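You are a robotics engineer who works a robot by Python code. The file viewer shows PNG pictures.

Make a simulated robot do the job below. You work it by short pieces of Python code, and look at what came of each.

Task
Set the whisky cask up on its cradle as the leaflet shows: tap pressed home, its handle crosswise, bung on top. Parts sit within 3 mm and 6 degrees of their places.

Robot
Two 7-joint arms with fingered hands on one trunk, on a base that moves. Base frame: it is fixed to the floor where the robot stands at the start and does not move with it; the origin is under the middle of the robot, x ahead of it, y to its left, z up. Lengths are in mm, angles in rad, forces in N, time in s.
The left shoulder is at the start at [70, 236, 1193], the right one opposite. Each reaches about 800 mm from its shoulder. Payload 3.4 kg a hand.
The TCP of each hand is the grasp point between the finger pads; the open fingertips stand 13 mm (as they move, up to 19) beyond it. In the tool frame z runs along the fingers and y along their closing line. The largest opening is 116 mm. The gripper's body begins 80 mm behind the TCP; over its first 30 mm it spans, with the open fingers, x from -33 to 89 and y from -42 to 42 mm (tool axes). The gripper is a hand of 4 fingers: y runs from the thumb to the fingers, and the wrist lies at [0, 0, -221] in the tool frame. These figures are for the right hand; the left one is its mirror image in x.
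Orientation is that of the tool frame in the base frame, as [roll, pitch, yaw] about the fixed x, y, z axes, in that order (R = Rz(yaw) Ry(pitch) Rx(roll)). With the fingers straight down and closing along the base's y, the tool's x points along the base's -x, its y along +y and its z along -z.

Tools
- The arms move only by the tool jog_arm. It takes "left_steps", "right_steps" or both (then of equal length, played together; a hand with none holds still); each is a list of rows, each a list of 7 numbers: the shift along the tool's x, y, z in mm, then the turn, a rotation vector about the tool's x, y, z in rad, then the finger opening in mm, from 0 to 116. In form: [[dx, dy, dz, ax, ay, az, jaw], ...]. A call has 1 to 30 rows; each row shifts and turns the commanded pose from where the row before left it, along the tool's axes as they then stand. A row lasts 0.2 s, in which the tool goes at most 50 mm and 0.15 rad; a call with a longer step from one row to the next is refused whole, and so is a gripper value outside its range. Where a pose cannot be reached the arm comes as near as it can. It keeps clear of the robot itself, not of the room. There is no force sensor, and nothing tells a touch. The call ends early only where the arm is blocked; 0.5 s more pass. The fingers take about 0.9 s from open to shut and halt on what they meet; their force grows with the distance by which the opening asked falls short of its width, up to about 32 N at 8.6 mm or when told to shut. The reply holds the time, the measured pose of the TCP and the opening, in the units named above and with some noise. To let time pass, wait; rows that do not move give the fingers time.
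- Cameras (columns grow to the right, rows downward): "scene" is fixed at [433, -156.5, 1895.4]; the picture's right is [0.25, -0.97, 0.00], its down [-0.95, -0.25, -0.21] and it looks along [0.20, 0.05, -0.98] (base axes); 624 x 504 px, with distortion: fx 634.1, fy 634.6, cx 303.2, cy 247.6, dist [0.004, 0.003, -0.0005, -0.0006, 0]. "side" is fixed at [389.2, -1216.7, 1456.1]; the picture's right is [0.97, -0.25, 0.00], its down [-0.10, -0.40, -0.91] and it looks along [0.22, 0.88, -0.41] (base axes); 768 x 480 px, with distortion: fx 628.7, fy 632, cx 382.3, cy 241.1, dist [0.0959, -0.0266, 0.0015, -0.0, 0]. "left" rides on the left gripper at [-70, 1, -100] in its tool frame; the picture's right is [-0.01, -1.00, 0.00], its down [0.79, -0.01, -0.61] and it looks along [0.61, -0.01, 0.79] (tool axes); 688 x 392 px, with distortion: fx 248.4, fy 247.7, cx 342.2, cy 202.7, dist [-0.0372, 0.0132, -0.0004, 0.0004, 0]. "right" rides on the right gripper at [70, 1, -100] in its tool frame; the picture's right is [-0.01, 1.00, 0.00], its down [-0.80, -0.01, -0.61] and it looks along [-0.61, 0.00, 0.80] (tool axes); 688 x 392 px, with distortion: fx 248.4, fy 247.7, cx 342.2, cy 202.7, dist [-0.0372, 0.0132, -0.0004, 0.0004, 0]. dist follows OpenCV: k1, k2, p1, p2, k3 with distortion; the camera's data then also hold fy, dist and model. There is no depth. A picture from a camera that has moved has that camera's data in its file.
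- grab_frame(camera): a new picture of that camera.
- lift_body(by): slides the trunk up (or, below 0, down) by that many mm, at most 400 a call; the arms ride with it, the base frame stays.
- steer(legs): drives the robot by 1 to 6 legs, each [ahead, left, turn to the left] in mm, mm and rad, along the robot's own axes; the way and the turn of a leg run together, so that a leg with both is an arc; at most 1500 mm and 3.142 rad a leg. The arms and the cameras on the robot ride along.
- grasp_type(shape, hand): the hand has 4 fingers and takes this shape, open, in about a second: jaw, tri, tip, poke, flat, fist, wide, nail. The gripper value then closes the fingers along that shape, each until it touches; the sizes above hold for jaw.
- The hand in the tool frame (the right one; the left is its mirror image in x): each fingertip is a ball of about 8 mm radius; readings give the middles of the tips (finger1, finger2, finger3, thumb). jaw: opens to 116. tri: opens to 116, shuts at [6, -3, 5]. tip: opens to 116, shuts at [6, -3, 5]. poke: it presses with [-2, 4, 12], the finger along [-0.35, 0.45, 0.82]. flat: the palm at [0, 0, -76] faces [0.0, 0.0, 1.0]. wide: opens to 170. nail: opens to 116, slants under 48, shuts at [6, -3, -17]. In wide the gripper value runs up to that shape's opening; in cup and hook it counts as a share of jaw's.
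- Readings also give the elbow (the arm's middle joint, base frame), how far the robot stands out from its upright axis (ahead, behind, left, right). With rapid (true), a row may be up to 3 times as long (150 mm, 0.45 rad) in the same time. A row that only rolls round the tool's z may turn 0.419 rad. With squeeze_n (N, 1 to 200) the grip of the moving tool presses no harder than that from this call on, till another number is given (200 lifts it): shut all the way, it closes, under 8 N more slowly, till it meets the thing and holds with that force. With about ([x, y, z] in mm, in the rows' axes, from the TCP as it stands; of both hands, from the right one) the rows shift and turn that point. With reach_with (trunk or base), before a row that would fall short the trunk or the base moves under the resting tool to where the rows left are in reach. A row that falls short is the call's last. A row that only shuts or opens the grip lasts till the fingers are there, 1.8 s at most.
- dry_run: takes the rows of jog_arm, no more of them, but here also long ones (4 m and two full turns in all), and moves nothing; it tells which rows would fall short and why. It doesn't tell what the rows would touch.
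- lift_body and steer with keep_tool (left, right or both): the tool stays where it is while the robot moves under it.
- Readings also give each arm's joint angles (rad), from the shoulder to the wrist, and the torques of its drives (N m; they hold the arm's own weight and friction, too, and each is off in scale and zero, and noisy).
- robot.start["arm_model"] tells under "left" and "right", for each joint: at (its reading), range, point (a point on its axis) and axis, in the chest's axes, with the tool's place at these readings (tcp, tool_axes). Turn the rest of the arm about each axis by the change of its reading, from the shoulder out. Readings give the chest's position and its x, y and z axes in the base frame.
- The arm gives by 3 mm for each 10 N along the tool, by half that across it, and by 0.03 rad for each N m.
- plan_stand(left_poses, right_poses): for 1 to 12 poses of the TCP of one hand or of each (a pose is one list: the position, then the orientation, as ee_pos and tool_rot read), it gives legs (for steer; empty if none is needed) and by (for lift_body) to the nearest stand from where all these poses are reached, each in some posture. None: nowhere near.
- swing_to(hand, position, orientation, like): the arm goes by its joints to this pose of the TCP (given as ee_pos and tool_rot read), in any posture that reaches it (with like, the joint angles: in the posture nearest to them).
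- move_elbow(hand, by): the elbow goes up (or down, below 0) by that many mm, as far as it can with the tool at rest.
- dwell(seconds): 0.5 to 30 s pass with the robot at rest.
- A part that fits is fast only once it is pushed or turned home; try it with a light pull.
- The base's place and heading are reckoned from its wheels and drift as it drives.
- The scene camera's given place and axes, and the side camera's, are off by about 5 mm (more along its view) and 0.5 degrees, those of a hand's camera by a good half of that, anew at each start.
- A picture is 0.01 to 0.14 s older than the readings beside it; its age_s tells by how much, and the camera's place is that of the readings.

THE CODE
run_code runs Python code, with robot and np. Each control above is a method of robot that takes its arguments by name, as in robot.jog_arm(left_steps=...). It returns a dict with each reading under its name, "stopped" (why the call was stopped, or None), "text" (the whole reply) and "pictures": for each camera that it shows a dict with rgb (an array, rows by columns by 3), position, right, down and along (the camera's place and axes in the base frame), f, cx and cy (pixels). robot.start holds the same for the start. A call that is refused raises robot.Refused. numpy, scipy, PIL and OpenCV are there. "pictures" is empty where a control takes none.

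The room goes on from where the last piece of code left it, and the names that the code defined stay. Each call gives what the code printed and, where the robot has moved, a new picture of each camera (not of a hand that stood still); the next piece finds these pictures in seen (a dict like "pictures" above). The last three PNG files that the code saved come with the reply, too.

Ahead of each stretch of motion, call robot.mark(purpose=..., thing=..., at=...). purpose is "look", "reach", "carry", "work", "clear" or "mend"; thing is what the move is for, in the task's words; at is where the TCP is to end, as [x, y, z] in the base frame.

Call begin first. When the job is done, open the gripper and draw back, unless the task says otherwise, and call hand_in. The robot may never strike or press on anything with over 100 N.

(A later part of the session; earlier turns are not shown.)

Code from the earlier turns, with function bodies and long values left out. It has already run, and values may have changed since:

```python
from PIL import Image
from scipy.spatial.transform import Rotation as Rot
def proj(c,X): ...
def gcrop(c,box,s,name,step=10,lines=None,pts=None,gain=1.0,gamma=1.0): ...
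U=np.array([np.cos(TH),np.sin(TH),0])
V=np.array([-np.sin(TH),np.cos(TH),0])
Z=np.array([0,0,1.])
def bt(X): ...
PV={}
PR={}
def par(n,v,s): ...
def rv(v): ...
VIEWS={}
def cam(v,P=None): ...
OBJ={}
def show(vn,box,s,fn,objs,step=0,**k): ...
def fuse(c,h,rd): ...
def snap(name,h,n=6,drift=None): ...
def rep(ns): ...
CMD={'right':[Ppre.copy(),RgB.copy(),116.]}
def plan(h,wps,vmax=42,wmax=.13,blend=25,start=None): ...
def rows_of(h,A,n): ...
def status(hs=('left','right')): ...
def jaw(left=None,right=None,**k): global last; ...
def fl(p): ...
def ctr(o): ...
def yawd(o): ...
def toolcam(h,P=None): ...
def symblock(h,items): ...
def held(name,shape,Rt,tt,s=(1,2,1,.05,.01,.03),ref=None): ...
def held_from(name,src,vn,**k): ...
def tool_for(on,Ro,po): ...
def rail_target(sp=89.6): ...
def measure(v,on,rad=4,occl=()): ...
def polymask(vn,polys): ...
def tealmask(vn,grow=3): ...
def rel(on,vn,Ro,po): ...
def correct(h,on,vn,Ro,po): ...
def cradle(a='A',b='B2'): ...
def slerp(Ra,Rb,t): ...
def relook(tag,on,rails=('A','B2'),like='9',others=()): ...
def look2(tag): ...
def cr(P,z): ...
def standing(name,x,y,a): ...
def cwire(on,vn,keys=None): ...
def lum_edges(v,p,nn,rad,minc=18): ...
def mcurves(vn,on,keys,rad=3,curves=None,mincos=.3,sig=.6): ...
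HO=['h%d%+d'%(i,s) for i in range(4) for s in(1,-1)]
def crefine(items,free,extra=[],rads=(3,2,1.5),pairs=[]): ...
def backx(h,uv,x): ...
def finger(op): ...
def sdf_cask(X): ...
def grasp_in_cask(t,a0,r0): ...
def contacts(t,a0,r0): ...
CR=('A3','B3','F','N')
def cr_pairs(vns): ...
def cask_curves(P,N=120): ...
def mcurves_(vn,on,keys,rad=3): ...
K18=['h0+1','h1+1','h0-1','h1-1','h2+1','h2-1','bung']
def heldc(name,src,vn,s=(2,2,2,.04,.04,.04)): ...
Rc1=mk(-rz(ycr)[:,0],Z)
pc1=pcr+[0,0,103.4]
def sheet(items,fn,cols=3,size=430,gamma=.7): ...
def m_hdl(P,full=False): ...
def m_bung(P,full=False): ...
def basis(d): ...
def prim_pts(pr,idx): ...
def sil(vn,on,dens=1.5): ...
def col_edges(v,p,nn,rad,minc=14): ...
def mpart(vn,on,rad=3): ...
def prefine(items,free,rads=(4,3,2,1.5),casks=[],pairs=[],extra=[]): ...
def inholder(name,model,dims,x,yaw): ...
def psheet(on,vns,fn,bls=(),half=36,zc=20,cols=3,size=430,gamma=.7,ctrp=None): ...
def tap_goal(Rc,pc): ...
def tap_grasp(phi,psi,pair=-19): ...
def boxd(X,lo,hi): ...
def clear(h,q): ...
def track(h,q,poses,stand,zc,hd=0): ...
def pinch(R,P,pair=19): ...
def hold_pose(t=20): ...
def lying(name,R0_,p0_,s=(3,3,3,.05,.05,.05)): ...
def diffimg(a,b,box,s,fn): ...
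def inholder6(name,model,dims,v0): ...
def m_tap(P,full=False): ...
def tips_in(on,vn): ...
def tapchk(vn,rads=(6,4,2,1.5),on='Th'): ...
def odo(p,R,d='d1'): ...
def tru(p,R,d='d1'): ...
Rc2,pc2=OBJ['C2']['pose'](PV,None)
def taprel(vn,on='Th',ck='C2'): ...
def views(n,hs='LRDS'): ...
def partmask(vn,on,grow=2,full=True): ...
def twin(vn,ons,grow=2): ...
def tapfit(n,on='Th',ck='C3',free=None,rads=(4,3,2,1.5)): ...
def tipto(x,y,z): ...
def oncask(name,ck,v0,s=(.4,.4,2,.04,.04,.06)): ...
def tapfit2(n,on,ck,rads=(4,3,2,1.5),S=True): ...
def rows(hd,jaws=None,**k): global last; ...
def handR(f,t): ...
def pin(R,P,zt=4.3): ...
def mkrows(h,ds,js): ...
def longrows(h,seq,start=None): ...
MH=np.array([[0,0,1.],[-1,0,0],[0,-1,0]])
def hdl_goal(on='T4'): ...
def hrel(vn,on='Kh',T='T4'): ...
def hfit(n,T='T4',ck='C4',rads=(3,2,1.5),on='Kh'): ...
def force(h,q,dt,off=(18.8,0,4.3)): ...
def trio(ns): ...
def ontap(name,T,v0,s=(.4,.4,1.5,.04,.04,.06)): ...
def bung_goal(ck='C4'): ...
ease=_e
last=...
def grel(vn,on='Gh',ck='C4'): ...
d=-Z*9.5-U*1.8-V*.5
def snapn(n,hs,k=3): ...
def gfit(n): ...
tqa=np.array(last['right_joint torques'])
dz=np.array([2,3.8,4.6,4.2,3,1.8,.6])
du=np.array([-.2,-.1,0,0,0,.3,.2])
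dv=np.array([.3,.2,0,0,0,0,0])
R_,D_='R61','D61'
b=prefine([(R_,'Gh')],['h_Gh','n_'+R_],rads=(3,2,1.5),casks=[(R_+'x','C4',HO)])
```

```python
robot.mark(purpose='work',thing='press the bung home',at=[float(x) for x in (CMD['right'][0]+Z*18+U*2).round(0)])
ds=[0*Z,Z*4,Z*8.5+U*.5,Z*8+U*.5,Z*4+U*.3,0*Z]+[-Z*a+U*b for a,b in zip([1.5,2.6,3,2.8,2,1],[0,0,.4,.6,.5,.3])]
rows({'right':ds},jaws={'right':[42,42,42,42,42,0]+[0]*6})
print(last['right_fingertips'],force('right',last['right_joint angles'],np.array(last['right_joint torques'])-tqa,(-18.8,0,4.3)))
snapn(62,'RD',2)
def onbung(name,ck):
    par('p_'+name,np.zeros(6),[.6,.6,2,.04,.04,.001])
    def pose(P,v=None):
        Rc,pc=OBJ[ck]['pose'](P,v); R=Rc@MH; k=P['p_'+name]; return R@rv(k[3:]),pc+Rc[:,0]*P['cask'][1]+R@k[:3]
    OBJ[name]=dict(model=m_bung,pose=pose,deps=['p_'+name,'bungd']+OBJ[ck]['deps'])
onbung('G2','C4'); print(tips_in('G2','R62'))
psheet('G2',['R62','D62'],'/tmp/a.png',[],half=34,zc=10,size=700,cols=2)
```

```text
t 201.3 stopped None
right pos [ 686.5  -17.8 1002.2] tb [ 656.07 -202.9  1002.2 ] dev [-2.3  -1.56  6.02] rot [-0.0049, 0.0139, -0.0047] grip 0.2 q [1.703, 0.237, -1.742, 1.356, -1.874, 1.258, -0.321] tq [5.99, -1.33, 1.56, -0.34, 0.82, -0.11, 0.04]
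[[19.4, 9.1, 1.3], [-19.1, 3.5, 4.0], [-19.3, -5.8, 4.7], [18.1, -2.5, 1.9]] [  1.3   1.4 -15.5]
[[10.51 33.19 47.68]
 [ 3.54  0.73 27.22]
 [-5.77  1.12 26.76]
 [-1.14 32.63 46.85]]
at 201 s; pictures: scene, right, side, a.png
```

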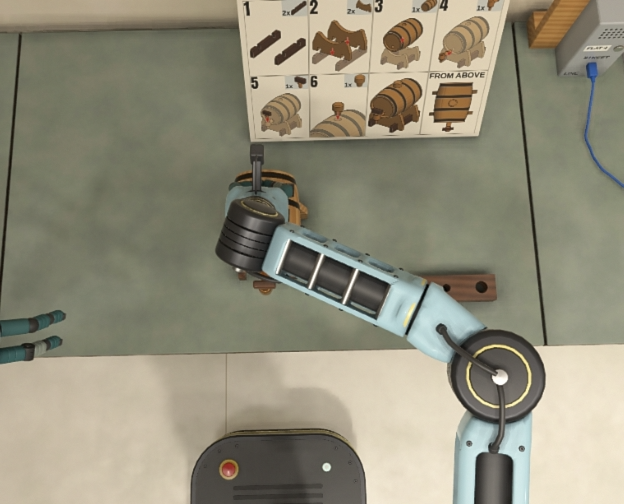

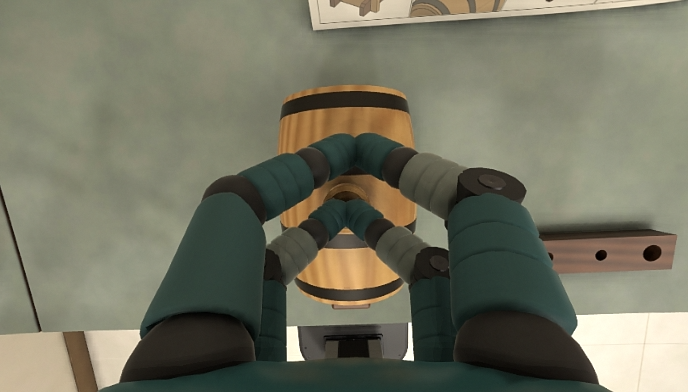

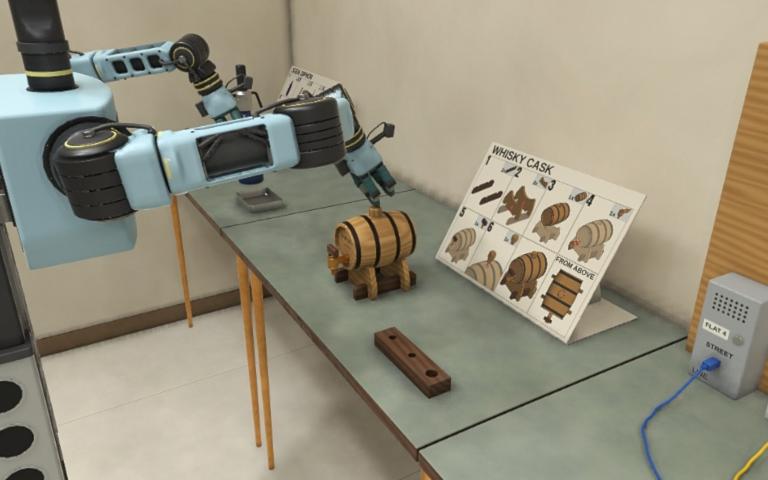

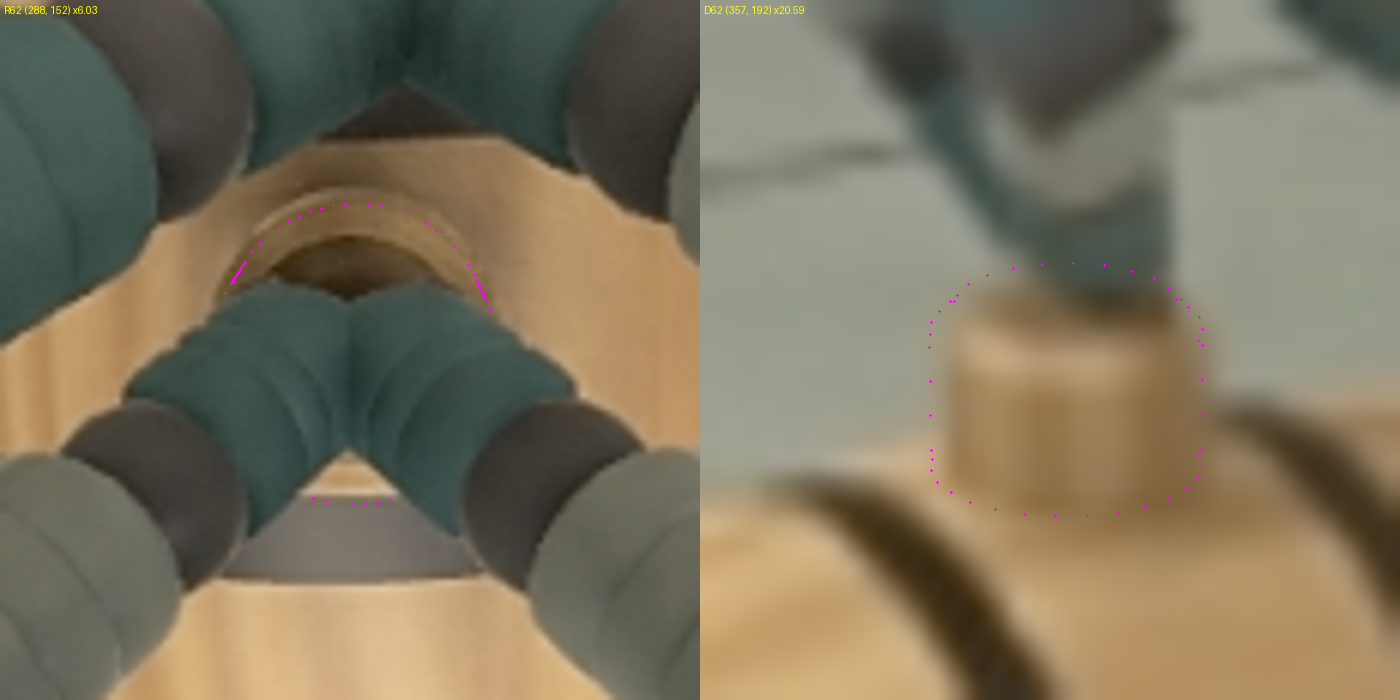

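```python
rows({'right':[-Z*a+U*b for a,b in zip([1.2,1.8,1],[.3,.4,.2])]})
print(force('right',last['right_joint angles'],np.array(last['right_joint torques'])-tqa,(-18.8,0,4.3)))
c0=CMD['right']; pRr=bt([480,-380,1075])
RW=[(c0[0]+Z*55-U*8,c0[1],25),(c0[0]+Z*78-U*70-V*60,c0[1],90),(pRr,c0[1],116)]
A,n=plan('right',RW,blend=14); N=13
s=(np.arange(N)+.5)/N; v=np.minimum(.12+(s/.35)**2,1)*np.sin(np.clip((1-s)/.3,0,1)*np.pi/2); cs=np.cumsum(v)/v.sum()
_e=ease; ease=lambda n:cs; rr,endR=rows_of('right',A,N); ease=_e
print(np.linalg.norm(np.array(rr)[:,:3],axis=1).round(1))
t=robot.dry_run(right_steps=rr)['text']; print(t[:100])
if 'every row' in t:
    robot.mark(purpose='clear',thing='draw back from the finished cask',at=[float(x) for x in pRr.round(0)])
    last=robot.jog_arm(right_steps=rr); CMD['right']=endR; status()
    views(63)
    gcrop(cam('S63'),(205,155,325,305),7,'/tmp/a.png',0,gamma=.8)
    gcrop(cam('D63'),(312,195,432,310),10,'/tmp/b.png',0,gamma=.7)
```

```text
t 202.2 stopped None
right pos [ 686.5  -17.4 1002. ] tb [ 656.18 -202.52 1002.  ] dev [-3.17 -1.4   9.82] rot [-0.0031, 0.0143, -0.0038] grip 0.2 q [1.7, 0.232, -1.74, 1.347, -1.873, 1.257, -0.328] tq [1.37, -2.19, -1.01, 0.64, 1.56, 0.02, 0.08]
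[  1.1   2.4 -24.1]
[ 4.4  7.7 14.2 23.4 30.2 33.7 33.5 33.6 33.6 33.2 28.4 19.1  6.7]
every row is in reach
right fingertips at the last pose, as now bent (base frame): [[585.0, -239.0, 
t 205.7 stopped None
left pos [ 425.2  256.4 1057.9] tb [ 478.72  131.77 1057.9 ] dev [-1.71  1.36 -2.1 ] rot [-0.0006, 0.0043, 0.0031] grip 114.4 q [1.497, 1.592, -1.274, 2.262, -1.6, 1.346, -1.152] tq [6.09, 0.92, 5.56, -0.9, -0.06, -0.46, 0.12]
right pos [ 565.2 -236.  1076.7] tb [ 480.25 -380.14 1076.7 ] dev [ 0.28 -0.07  1.7 ] rot [-0.004, 0.0141, -0.0063] grip 115.4 q [1.923, 1.131, -1.635, 2.388, -1.754, 1.485, -0.255] tq [7.87, -2.73, 5.93, -1.84, -0.36, -0.14, -0.01]
at 206 s; pictures: scene, right, side, a.png, b.png
```

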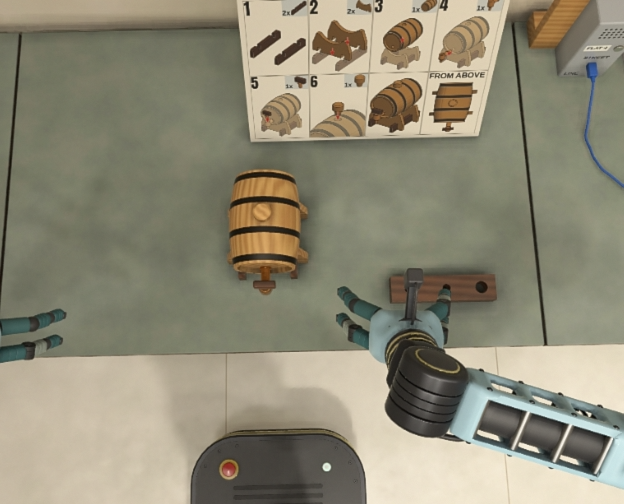

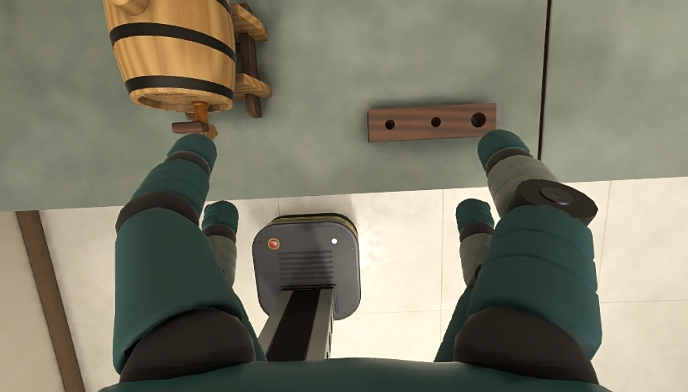

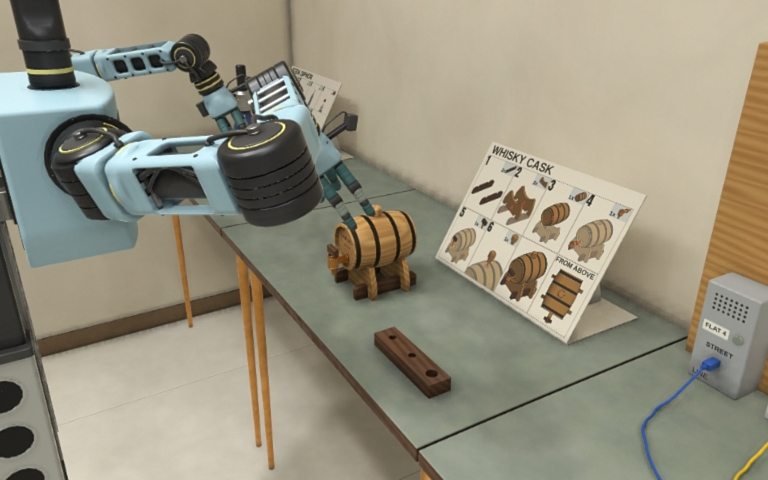

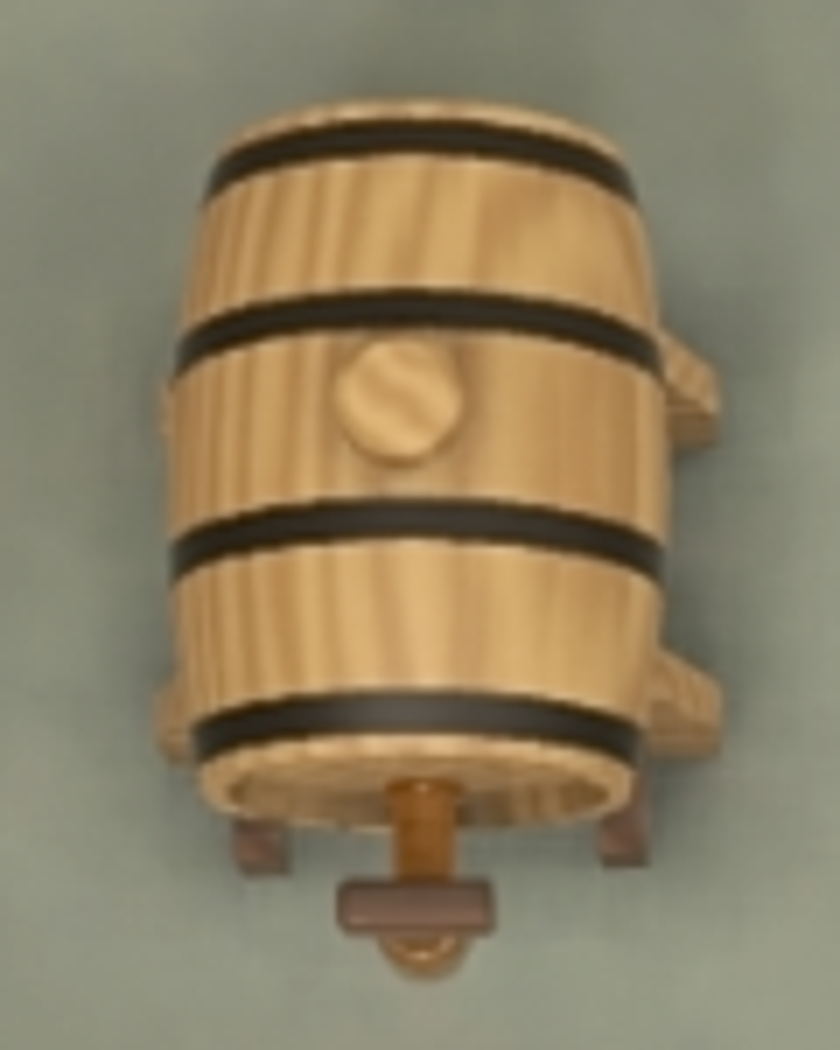

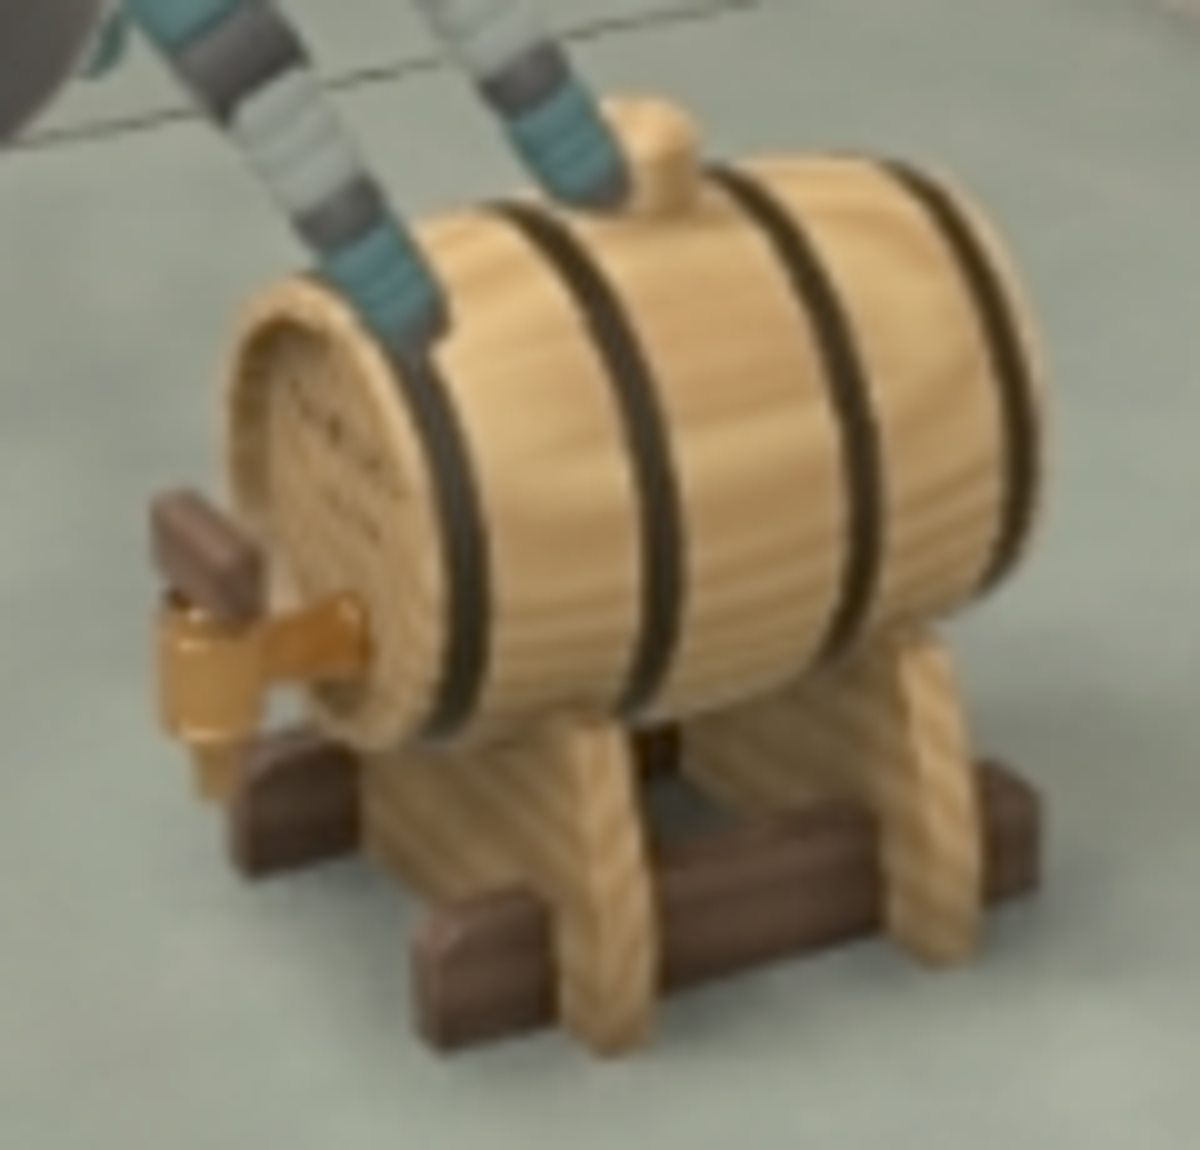

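```python
lying('C5',Rc2,pc2,(2,2,3,.02,.02,.03)); oncask('T5','C5',[0,0,.6,0,-.02,-.02],(.4,.4,1.5,.04,.04,.06)); ontap('K5','T5',np.zeros(6),(.4,.4,1.5,.03,.03,.1)); onbung('G5','C5')
polymask('D63',[[(312,195),(375,195),(376,216),(360,215),(357,231),(349,231),(340,218)]]); polymask('R63',[[(115,392),(115,200),(168,150),(190,132),(218,140),(240,200),(265,392)]])
def sub(vn,tag,ons,g=1):
    v=dict(VIEWS[vn]); m=v['mask'].copy()
    for o in ons: m|=partmask(vn,o,g)
    v['mask']=m; VIEWS[vn+tag]=v; return vn+tag
vs=('S63','D63','R63')
parts=[(sub(v,'t',['K5']),'T5') for v in vs]+[(v,'K5') for v in vs]+[(v,'G5') for v in('S63','D63')]
cks=[(sub(v,'c',['K5','T5','G5']),'C5',HO) for v in vs]
b=prefine(parts,['p_C5','p_T5','p_K5','p_G5','n_R63'],rads=(3,2,1.5),casks=cks); rep(['p_C5','p_T5','p_K5','p_G5'])
rel('C5','S63',Rc1,pc1)
for o,g in(('T5',tap_goal(Rc1,pc1)),('K5',(Rc1@MH,tap_goal(Rc1,pc1)[1]+Rc1@[11.84,0,33.51])),('G5',(Rc1@MH,pc1+Rc1[:,0]*PV['cask'][1]))): rel(o,'S63',*g)
W=Image.new('RGB',(1700,1000))
W.paste(show('S63',(215,160,320,300),7,'/tmp/t.jpg',list(CR),gamma=.7),(0,0)); W.paste(show('D63',(325,255,425,305),9,'/tmp/t.jpg',list(CR),gamma=.7),(780,0)); W.paste(show('R63',(150,0,300,130),4,'/tmp/t.jpg',list(CR),gamma=.7),(780,470)); W.save('/tmp/a.png')
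W=Image.new('RGB',(1536,984))
for i,v in enumerate(('D0','D63')): W.paste(Image.fromarray(VIEWS[v]['rgb'].astype(np.uint8)),(768*i,0))
for i,v in enumerate(('S0','S63')): W.paste(Image.fromarray(VIEWS[v]['rgb'].astype(np.uint8)),(768*i,480))
W.save('/tmp/b.png')
```

```text
S63t/T5:41,0.19 D63t/T5:59,0.12 R63t/T5:63,0.11 S63/K5:55,0.13 D63/K5:31,0.13 R63/K5:46,0.17 S63/G5:49,0.70 D63/G5:26,0.25 S63c/C5:360,0.15 D63c/C5:327,0.17 R63c/C5:178,0.07
p_C5 [-0.6944, 0.4292, -0.8072, -0.0002, 0.0014, -0.0059] [0.217, 0.206, 0.098, 0.002, 0.002, 0.009]
p_T5 [-0.1597, -0.1231, 0.2278, -0.0085, -0.0034, -0.0048] [0.293, 0.297, 0.215, 0.011, 0.011, 0.016]
p_K5 [-0.1414, 0.0576, -0.3494, -0.0123, -0.0008, 0.0123] [0.344, 0.28, 0.517, 0.018, 0.023, 0.016]
p_G5 [0.116, -0.1442, -0.1741, 0.0047, 0.0124, -0.0] [0.53, 0.395, 0.552, 0.029, 0.033, 0.001]
C5 offset (u,v,z) [ 0.86  0.37 -0.63] rot [0.0062, 0.0021, -0.0025]
T5 offset (u,v,z) [ 0.57  0.59 -0.64] rot [0.011, -0.0013, -0.0111]
K5 offset (u,v,z) [ 0.62  0.97 -1.02] rot [0.0103, 0.011, 0.0013]
G5 offset (u,v,z) [ 0.83 -0.11 -0.8 ] rot [0.0185, -0.0027, -0.0025]
at 206 s; pictures: a.png, b.png
```

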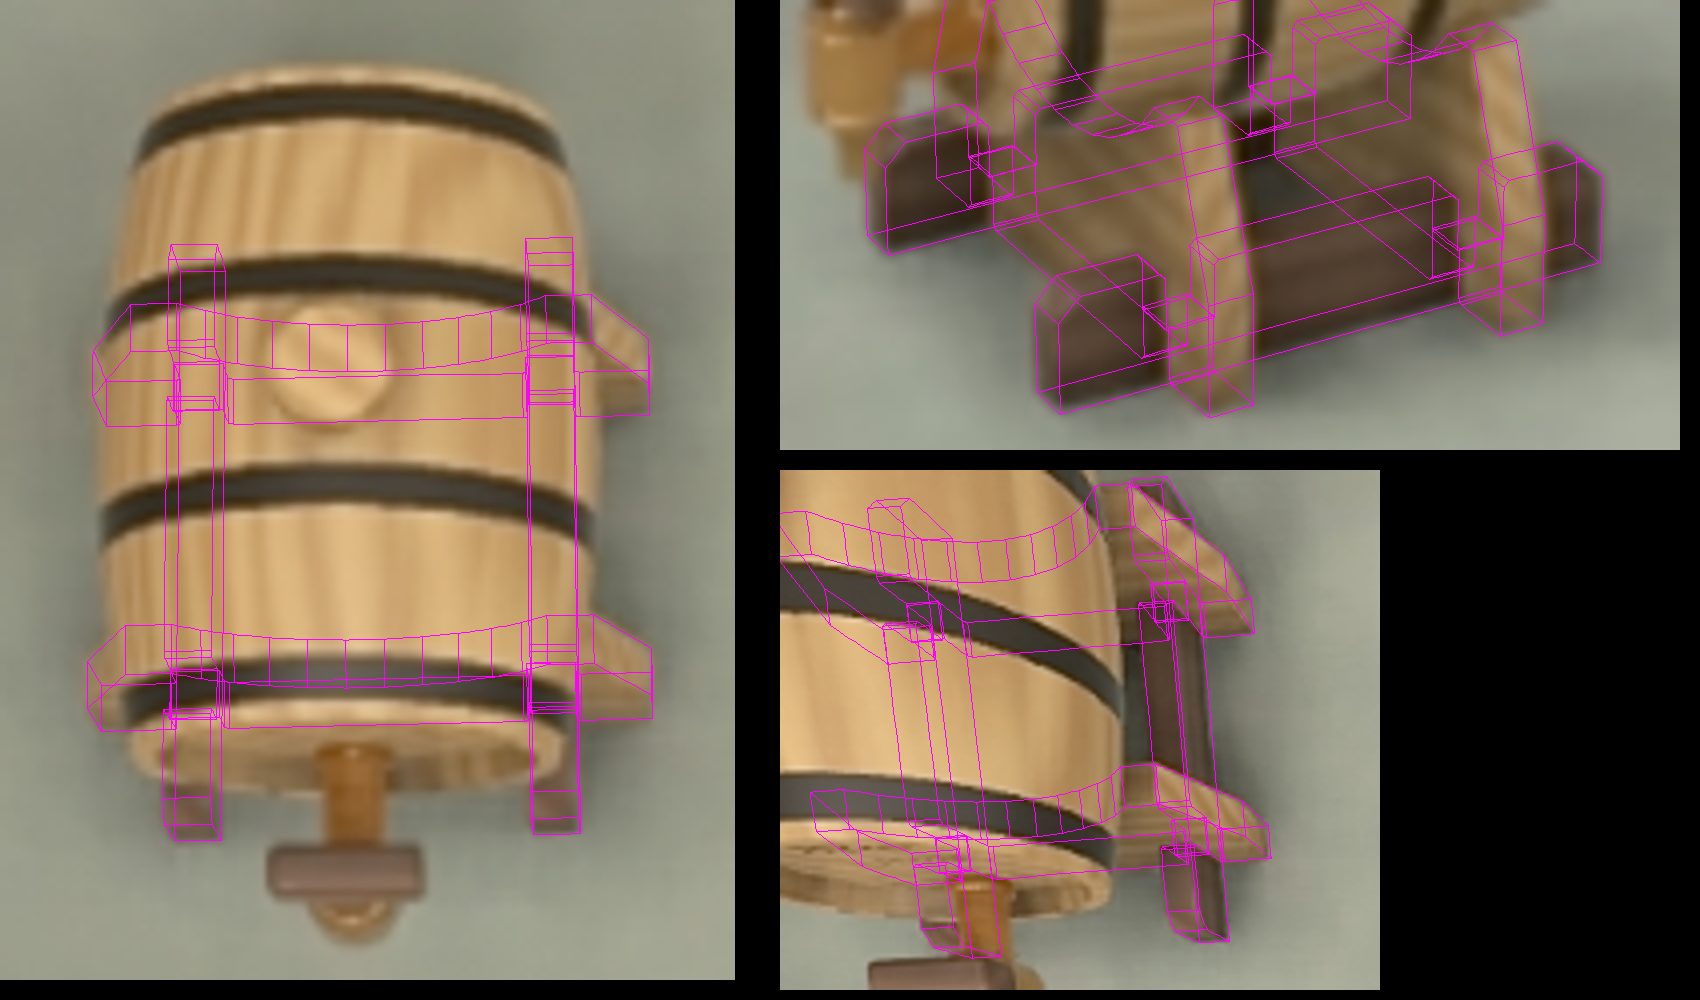

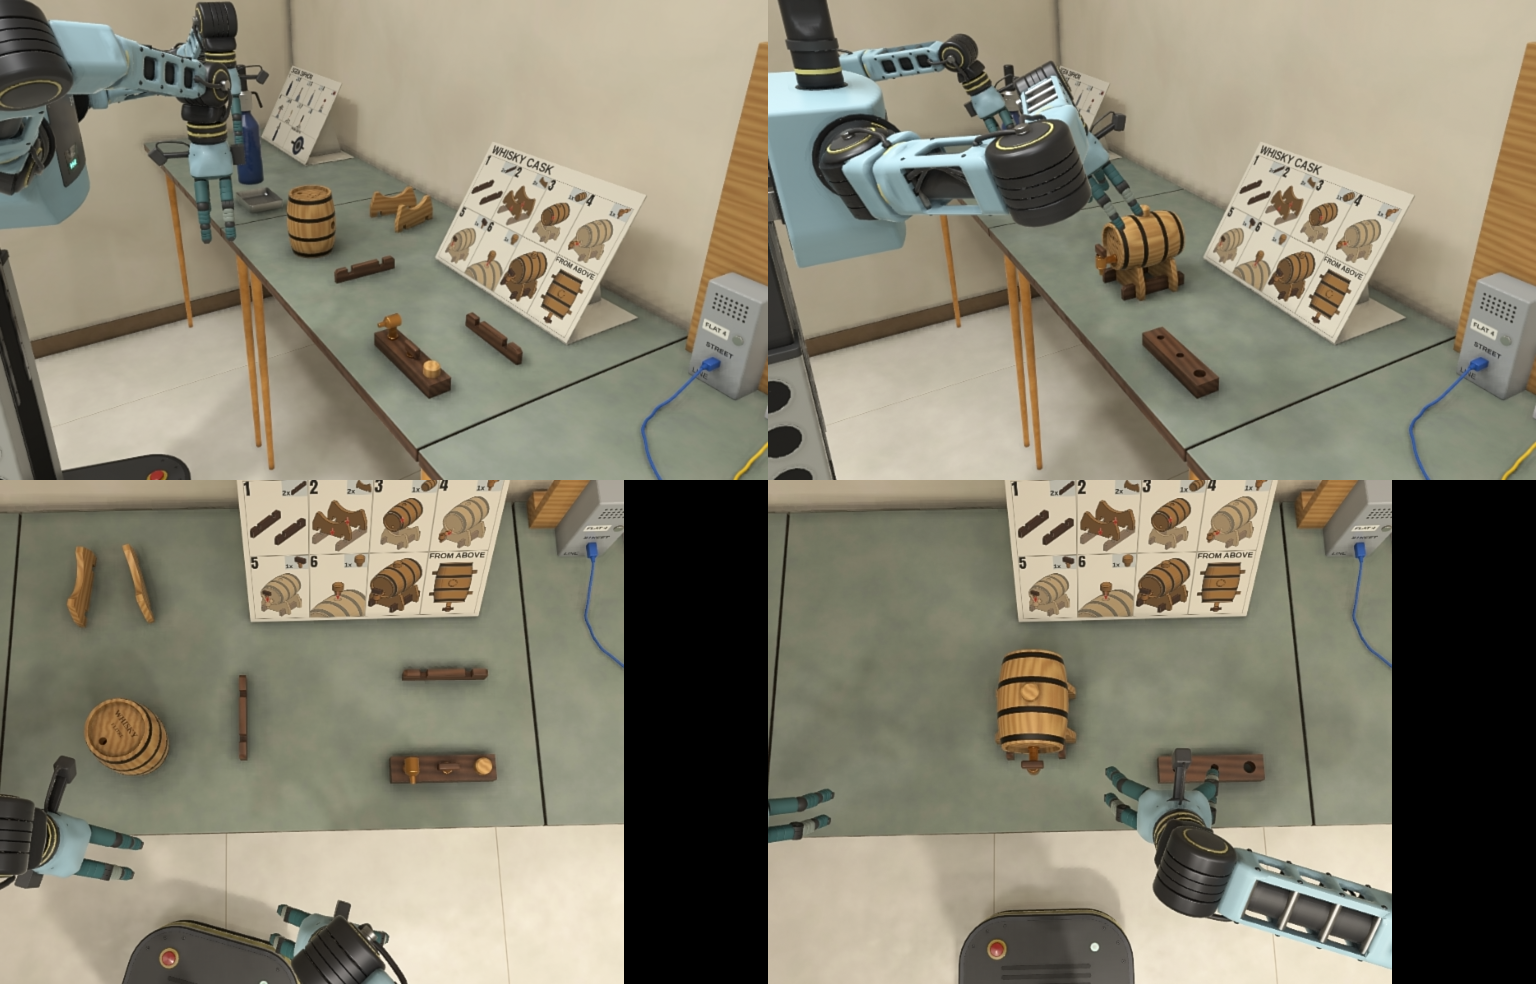

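Request:
hand_in()

```text
Handed in.
```

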